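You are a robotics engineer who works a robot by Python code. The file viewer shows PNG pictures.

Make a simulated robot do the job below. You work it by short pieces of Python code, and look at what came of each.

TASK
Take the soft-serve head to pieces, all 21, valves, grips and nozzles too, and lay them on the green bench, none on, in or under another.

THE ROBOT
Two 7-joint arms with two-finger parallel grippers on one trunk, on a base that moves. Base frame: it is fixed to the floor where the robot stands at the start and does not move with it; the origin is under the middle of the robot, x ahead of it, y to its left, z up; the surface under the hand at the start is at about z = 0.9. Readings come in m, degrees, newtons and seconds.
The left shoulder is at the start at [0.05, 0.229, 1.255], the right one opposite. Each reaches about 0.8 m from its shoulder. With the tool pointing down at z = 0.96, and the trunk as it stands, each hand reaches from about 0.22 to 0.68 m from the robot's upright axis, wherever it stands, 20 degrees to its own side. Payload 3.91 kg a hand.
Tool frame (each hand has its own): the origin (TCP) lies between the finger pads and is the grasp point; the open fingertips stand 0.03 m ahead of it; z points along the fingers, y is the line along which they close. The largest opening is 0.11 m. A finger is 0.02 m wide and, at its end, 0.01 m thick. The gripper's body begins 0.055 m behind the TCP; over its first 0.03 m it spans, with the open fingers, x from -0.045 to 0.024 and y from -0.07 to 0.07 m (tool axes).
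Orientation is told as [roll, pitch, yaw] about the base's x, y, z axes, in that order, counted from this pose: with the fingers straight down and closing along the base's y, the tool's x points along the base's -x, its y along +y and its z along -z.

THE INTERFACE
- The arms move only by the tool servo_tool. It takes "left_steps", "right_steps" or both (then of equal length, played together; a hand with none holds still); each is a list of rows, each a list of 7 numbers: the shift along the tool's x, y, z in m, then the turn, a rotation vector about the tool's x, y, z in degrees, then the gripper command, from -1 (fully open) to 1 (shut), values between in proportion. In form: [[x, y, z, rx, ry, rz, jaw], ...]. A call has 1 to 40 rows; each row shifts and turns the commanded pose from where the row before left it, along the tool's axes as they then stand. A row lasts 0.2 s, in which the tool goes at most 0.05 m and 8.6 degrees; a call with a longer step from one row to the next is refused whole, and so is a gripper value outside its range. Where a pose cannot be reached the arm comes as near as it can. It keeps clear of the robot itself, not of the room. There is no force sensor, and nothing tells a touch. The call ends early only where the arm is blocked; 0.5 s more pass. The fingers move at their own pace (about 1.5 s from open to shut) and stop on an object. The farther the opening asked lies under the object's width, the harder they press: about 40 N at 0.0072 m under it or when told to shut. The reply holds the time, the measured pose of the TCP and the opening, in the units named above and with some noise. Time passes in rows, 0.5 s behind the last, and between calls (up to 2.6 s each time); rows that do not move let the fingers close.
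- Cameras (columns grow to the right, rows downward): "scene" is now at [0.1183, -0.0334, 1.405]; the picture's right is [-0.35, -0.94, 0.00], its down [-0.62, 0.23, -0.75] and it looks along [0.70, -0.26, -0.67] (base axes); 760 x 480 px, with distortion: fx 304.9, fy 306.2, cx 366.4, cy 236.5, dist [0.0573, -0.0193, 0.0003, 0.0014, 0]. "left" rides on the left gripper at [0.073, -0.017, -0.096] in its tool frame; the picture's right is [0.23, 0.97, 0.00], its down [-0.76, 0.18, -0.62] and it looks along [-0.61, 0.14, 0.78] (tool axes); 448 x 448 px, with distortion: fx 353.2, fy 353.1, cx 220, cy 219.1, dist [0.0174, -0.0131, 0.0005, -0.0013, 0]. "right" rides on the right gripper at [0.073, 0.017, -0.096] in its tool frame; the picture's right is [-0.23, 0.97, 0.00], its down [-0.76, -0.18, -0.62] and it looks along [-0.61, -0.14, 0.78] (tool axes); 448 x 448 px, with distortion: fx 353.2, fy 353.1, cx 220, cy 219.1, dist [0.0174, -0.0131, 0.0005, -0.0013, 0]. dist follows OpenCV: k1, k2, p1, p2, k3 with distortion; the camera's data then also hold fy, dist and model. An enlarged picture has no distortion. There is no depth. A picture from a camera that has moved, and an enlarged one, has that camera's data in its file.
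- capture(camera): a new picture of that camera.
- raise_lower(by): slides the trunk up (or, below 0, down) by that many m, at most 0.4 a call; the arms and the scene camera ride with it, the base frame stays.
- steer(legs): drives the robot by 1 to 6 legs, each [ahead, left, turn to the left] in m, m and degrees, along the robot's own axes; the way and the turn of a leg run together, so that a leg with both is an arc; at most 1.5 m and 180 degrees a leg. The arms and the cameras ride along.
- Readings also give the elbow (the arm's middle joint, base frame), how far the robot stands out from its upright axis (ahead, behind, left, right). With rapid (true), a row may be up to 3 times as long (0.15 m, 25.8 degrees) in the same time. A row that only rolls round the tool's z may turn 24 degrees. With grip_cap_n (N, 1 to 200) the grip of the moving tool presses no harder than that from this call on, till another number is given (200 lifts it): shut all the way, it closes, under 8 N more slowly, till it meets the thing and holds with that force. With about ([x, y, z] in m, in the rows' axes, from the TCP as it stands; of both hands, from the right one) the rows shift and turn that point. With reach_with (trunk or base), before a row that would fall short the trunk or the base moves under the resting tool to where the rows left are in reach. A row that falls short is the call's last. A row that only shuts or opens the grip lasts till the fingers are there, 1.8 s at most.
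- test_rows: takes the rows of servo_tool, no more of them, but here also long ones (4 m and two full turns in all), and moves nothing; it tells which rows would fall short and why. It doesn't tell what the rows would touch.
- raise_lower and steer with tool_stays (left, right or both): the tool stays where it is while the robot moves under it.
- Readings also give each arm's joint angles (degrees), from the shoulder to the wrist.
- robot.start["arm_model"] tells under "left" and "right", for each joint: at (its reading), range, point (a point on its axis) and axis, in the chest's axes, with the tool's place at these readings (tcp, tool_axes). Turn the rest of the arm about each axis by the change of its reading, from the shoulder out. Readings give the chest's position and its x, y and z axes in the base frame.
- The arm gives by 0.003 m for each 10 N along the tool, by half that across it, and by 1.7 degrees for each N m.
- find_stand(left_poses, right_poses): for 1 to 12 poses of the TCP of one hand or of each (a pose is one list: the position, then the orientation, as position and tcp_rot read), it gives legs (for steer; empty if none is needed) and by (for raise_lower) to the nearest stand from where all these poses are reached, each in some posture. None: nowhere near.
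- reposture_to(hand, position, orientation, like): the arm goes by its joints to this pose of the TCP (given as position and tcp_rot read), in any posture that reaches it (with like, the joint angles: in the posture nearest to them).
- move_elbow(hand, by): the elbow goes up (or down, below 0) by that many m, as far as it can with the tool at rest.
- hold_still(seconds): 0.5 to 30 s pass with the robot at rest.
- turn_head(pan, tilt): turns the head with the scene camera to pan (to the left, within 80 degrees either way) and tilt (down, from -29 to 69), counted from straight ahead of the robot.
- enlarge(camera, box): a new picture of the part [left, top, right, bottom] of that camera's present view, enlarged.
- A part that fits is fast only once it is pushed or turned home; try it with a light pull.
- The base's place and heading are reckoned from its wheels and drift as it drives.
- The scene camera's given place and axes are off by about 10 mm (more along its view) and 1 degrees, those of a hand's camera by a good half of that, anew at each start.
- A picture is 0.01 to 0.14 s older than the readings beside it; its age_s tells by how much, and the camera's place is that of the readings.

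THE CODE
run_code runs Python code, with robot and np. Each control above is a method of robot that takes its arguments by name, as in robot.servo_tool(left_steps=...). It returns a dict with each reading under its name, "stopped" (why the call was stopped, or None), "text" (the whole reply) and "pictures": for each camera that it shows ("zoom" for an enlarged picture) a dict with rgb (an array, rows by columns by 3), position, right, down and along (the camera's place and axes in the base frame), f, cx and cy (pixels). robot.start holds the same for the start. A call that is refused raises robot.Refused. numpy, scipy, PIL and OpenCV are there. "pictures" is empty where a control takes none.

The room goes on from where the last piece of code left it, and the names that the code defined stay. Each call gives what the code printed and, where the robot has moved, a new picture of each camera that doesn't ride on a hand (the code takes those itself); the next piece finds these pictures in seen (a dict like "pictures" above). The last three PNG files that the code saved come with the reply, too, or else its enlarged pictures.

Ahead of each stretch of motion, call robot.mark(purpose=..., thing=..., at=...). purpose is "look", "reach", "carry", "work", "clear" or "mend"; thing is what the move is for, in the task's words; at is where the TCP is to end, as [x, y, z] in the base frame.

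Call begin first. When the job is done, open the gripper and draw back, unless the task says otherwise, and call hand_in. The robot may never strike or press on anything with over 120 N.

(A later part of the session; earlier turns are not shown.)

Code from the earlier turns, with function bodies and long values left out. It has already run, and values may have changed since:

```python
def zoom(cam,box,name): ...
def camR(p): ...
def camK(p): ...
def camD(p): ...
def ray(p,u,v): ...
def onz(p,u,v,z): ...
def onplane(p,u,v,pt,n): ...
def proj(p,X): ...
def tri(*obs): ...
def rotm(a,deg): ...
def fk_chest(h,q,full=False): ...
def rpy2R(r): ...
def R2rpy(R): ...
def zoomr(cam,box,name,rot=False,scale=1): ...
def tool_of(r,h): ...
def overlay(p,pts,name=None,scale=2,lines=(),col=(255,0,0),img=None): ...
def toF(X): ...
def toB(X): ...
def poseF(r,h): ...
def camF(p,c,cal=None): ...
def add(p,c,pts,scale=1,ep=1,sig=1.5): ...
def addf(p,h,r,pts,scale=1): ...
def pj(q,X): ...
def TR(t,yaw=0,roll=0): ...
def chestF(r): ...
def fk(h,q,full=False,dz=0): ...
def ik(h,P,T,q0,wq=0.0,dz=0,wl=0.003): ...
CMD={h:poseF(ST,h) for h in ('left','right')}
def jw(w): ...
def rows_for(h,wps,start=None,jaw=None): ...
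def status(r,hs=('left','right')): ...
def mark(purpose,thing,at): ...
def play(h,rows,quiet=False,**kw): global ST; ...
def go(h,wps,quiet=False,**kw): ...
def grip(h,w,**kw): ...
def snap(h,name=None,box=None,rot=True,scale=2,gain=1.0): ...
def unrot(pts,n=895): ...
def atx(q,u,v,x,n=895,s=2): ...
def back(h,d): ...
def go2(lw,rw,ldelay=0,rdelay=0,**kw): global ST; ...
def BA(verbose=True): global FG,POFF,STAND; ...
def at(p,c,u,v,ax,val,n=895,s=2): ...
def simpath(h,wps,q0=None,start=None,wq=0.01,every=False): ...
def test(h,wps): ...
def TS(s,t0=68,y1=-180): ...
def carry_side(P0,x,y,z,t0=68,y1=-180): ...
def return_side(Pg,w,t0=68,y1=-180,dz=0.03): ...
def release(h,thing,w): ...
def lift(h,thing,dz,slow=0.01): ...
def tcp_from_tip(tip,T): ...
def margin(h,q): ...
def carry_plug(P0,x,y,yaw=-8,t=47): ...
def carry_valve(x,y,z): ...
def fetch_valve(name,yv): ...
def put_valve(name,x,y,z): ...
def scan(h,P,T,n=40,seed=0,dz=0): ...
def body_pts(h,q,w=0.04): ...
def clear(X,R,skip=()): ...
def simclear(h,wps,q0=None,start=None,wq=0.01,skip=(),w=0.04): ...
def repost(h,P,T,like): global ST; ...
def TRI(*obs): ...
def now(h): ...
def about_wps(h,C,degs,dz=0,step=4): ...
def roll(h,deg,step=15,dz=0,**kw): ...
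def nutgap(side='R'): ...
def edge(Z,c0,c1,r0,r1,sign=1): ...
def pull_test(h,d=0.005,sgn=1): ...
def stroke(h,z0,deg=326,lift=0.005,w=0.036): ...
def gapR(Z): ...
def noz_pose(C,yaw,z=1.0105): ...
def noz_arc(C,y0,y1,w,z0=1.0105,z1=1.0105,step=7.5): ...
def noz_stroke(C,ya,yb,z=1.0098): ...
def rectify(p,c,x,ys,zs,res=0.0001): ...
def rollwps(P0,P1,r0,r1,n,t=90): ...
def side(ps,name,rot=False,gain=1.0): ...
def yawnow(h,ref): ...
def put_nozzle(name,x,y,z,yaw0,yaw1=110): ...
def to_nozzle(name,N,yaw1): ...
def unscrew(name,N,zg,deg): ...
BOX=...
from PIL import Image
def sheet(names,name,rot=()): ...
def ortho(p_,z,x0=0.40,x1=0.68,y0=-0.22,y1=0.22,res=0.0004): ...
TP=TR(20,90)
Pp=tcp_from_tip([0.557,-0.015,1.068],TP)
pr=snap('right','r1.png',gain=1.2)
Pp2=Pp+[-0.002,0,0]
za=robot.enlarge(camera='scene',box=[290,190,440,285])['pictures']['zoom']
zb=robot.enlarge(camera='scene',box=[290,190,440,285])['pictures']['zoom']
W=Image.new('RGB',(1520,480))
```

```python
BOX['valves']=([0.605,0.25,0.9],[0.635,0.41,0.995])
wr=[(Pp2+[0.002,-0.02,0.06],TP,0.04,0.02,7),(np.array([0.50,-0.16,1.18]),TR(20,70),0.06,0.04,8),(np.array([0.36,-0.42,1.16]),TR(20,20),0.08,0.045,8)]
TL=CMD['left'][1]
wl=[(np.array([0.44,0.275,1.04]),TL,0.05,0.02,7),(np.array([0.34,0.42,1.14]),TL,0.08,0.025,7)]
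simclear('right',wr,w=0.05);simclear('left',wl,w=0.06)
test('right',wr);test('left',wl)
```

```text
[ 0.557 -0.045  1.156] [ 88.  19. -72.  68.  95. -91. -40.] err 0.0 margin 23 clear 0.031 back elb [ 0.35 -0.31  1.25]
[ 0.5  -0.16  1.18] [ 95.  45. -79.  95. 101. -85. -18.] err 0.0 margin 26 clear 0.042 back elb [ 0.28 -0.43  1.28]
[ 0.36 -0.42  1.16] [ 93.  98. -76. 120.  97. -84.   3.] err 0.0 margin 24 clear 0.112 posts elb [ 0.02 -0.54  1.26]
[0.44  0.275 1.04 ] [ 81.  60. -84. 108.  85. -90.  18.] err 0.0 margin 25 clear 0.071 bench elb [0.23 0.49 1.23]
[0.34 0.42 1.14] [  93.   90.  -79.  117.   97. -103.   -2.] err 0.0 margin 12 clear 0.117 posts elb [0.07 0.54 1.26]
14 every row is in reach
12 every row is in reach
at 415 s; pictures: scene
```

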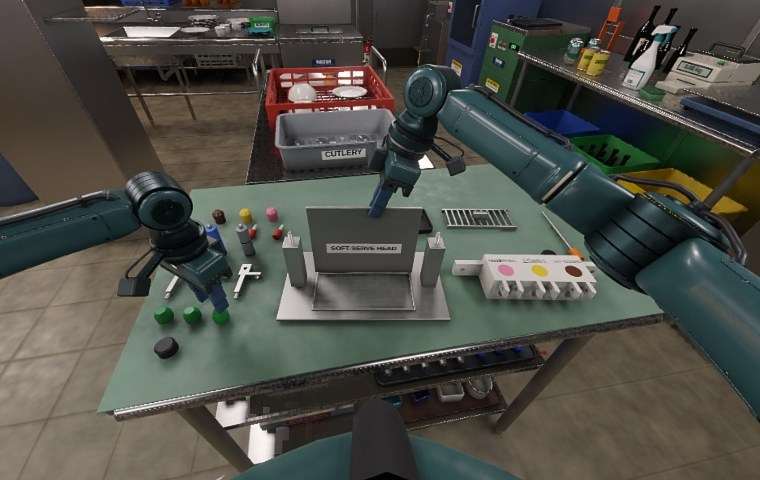

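```python
wr=[(Pp2+[0.002,-0.02,0.06],TP,0.04,0.02,7),(np.array([0.50,-0.16,1.18]),TR(20,70),0.07,0.04,8),(np.array([0.37,-0.40,1.16]),TR(20,20),0.105,0.045,8)]
wl=[(np.array([0.44,0.275,1.04]),TL,0.055,0.02,7),(np.array([0.345,0.39,1.12]),TL,0.105,0.02,7)]
mark('clear','soft-serve head stand',wr[-1][0])
grip('right',0.026,grip_cap_n=200,quiet=True)
go2(wl,wr)
r=robot.capture(camera='scene')
Image.fromarray(r['pictures']['scene']['rgb']).resize((1520,960),Image.LANCZOS).save('sc.png')
zoomr('scene',[110,195,350,365],'z1.png')
zoomr('scene',[400,180,640,330],'z2.png')
```

```text
t 418.9
left P [0.3475 0.3896 1.121 ] err mm [ 2.5 -0.4  1. ] rot err [-0.1 -0.  -0.6] w 0.1043 q [79.2, 86.7, -67.4, 119.7, 95.4, -100.5, 3.2] elb [0.09 0.54 1.25]
right P [ 0.3693 -0.3989  1.162 ] err mm [-0.7  1.1  2. ] rot err [ 0.1  0.3 -0.5] w 0.1053 q [59.9, 95.5, -44.2, 120.8, 98.2, -82.4, 7.6] elb [ 0.04 -0.54  1.28]
at 419 s; pictures: scene, sc.png, z1.png, z2.png
```

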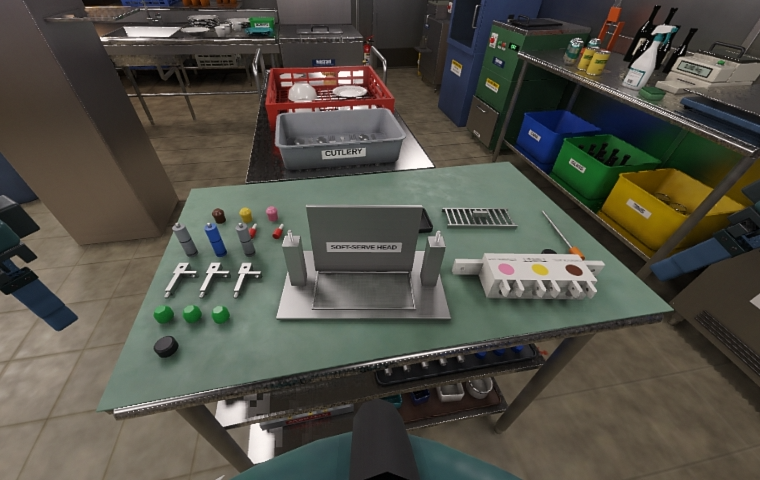

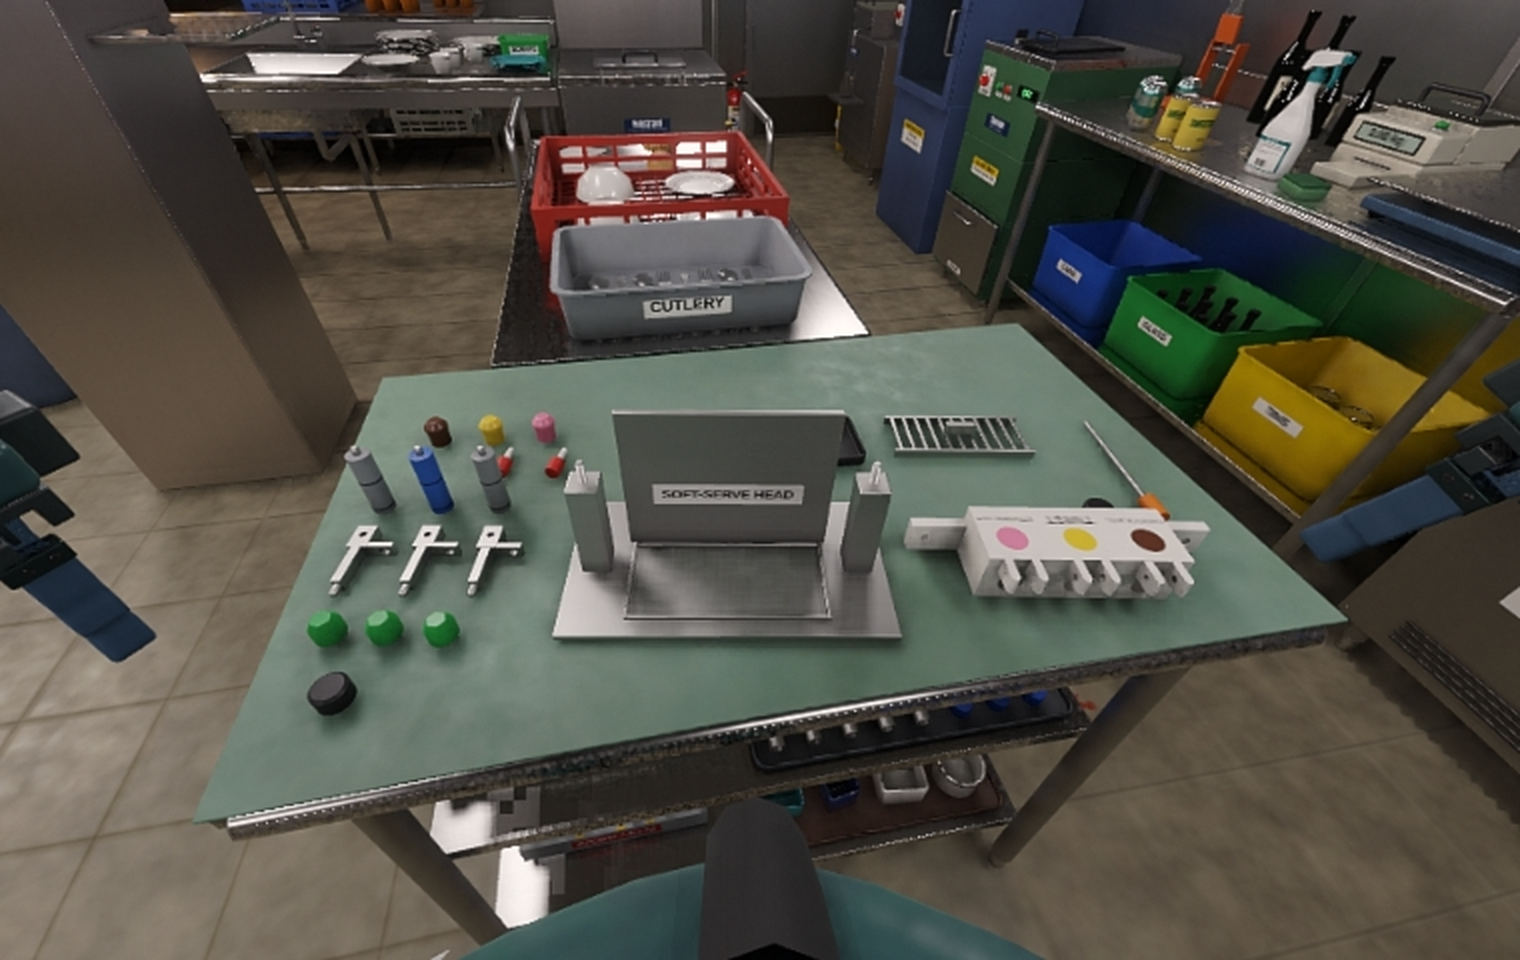

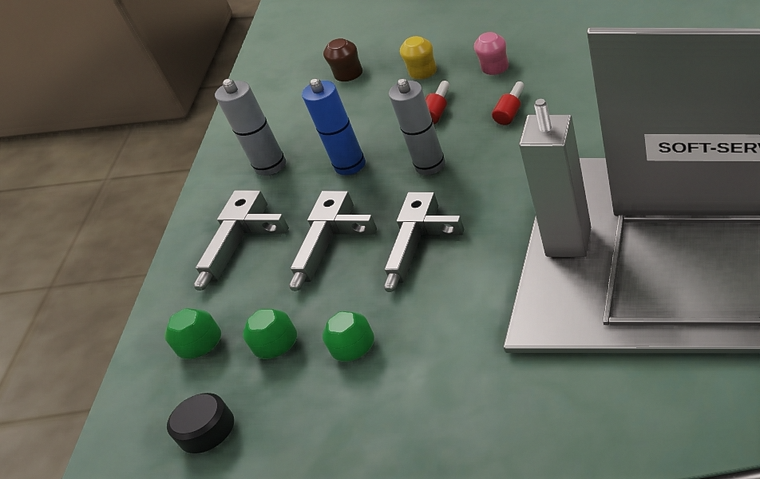

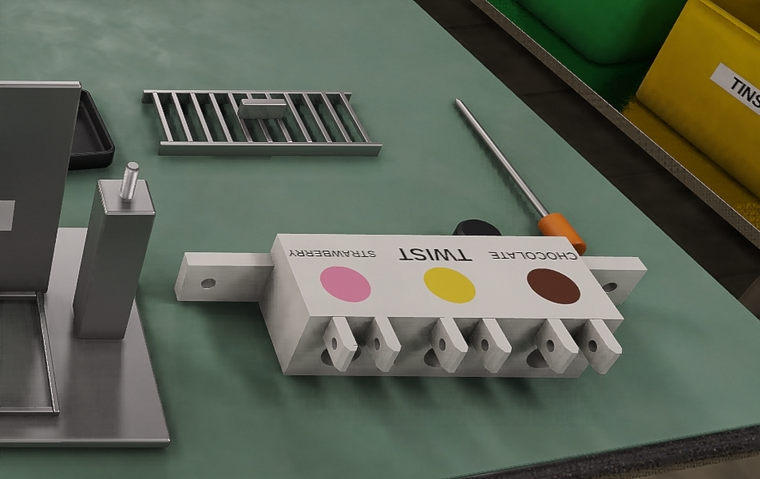

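```python
pr=snap('right','r1.png',gain=1.1)
pz=zoomr('scene',[520,225,620,288],'z1.png')
print(robot.capture(camera='scene')['text'][:600])
```

```text
taken
at 419 s; pictures: r1.png, z1.png
```

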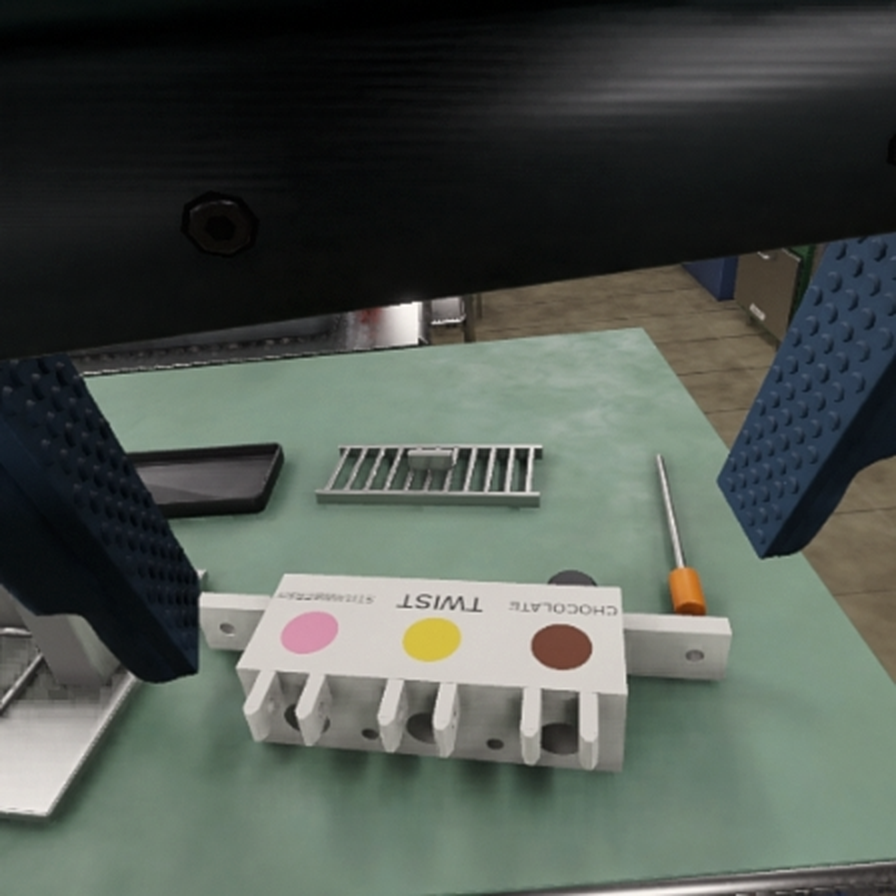

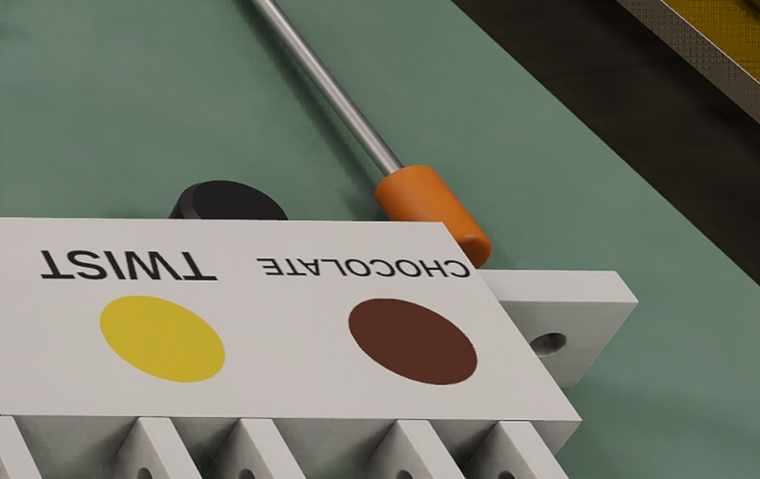

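```python
print('head far edge',at(pz,'scene',230,219,2,0.959,n=None,s=1),at(pr,'right',572,585,2,0.959))
print('nut far top edge',at(pz,'scene',222,181,2,0.921,n=None,s=1),at(pr,'right',572,571,2,0.921))
print('pin knob near end',at(pz,'scene',476,252,2,0.910,n=None,s=1),at(pr,'right',690,608,2,0.910))
print('ear far corner',at(pz,'scene',615,271,2,0.936,n=None,s=1),at(pr,'right',727,618,2,0.936))
```

```text
head far edge [ 0.5643 -0.3806  0.959 ] [ 0.563  -0.4172  0.959 ]
nut far top edge [ 0.618  -0.4178  0.921 ] [ 0.6174 -0.418   0.921 ]
pin knob near end [ 0.5994 -0.4899  0.91  ] [ 0.6004 -0.4882  0.91  ]
ear far corner [ 0.5671 -0.4995  0.936 ] [ 0.5669 -0.5003  0.936 ]
at 419 s; pictures: none, as the robot has not moved
```

Request:
hand_in()

```text
Handed in.
```

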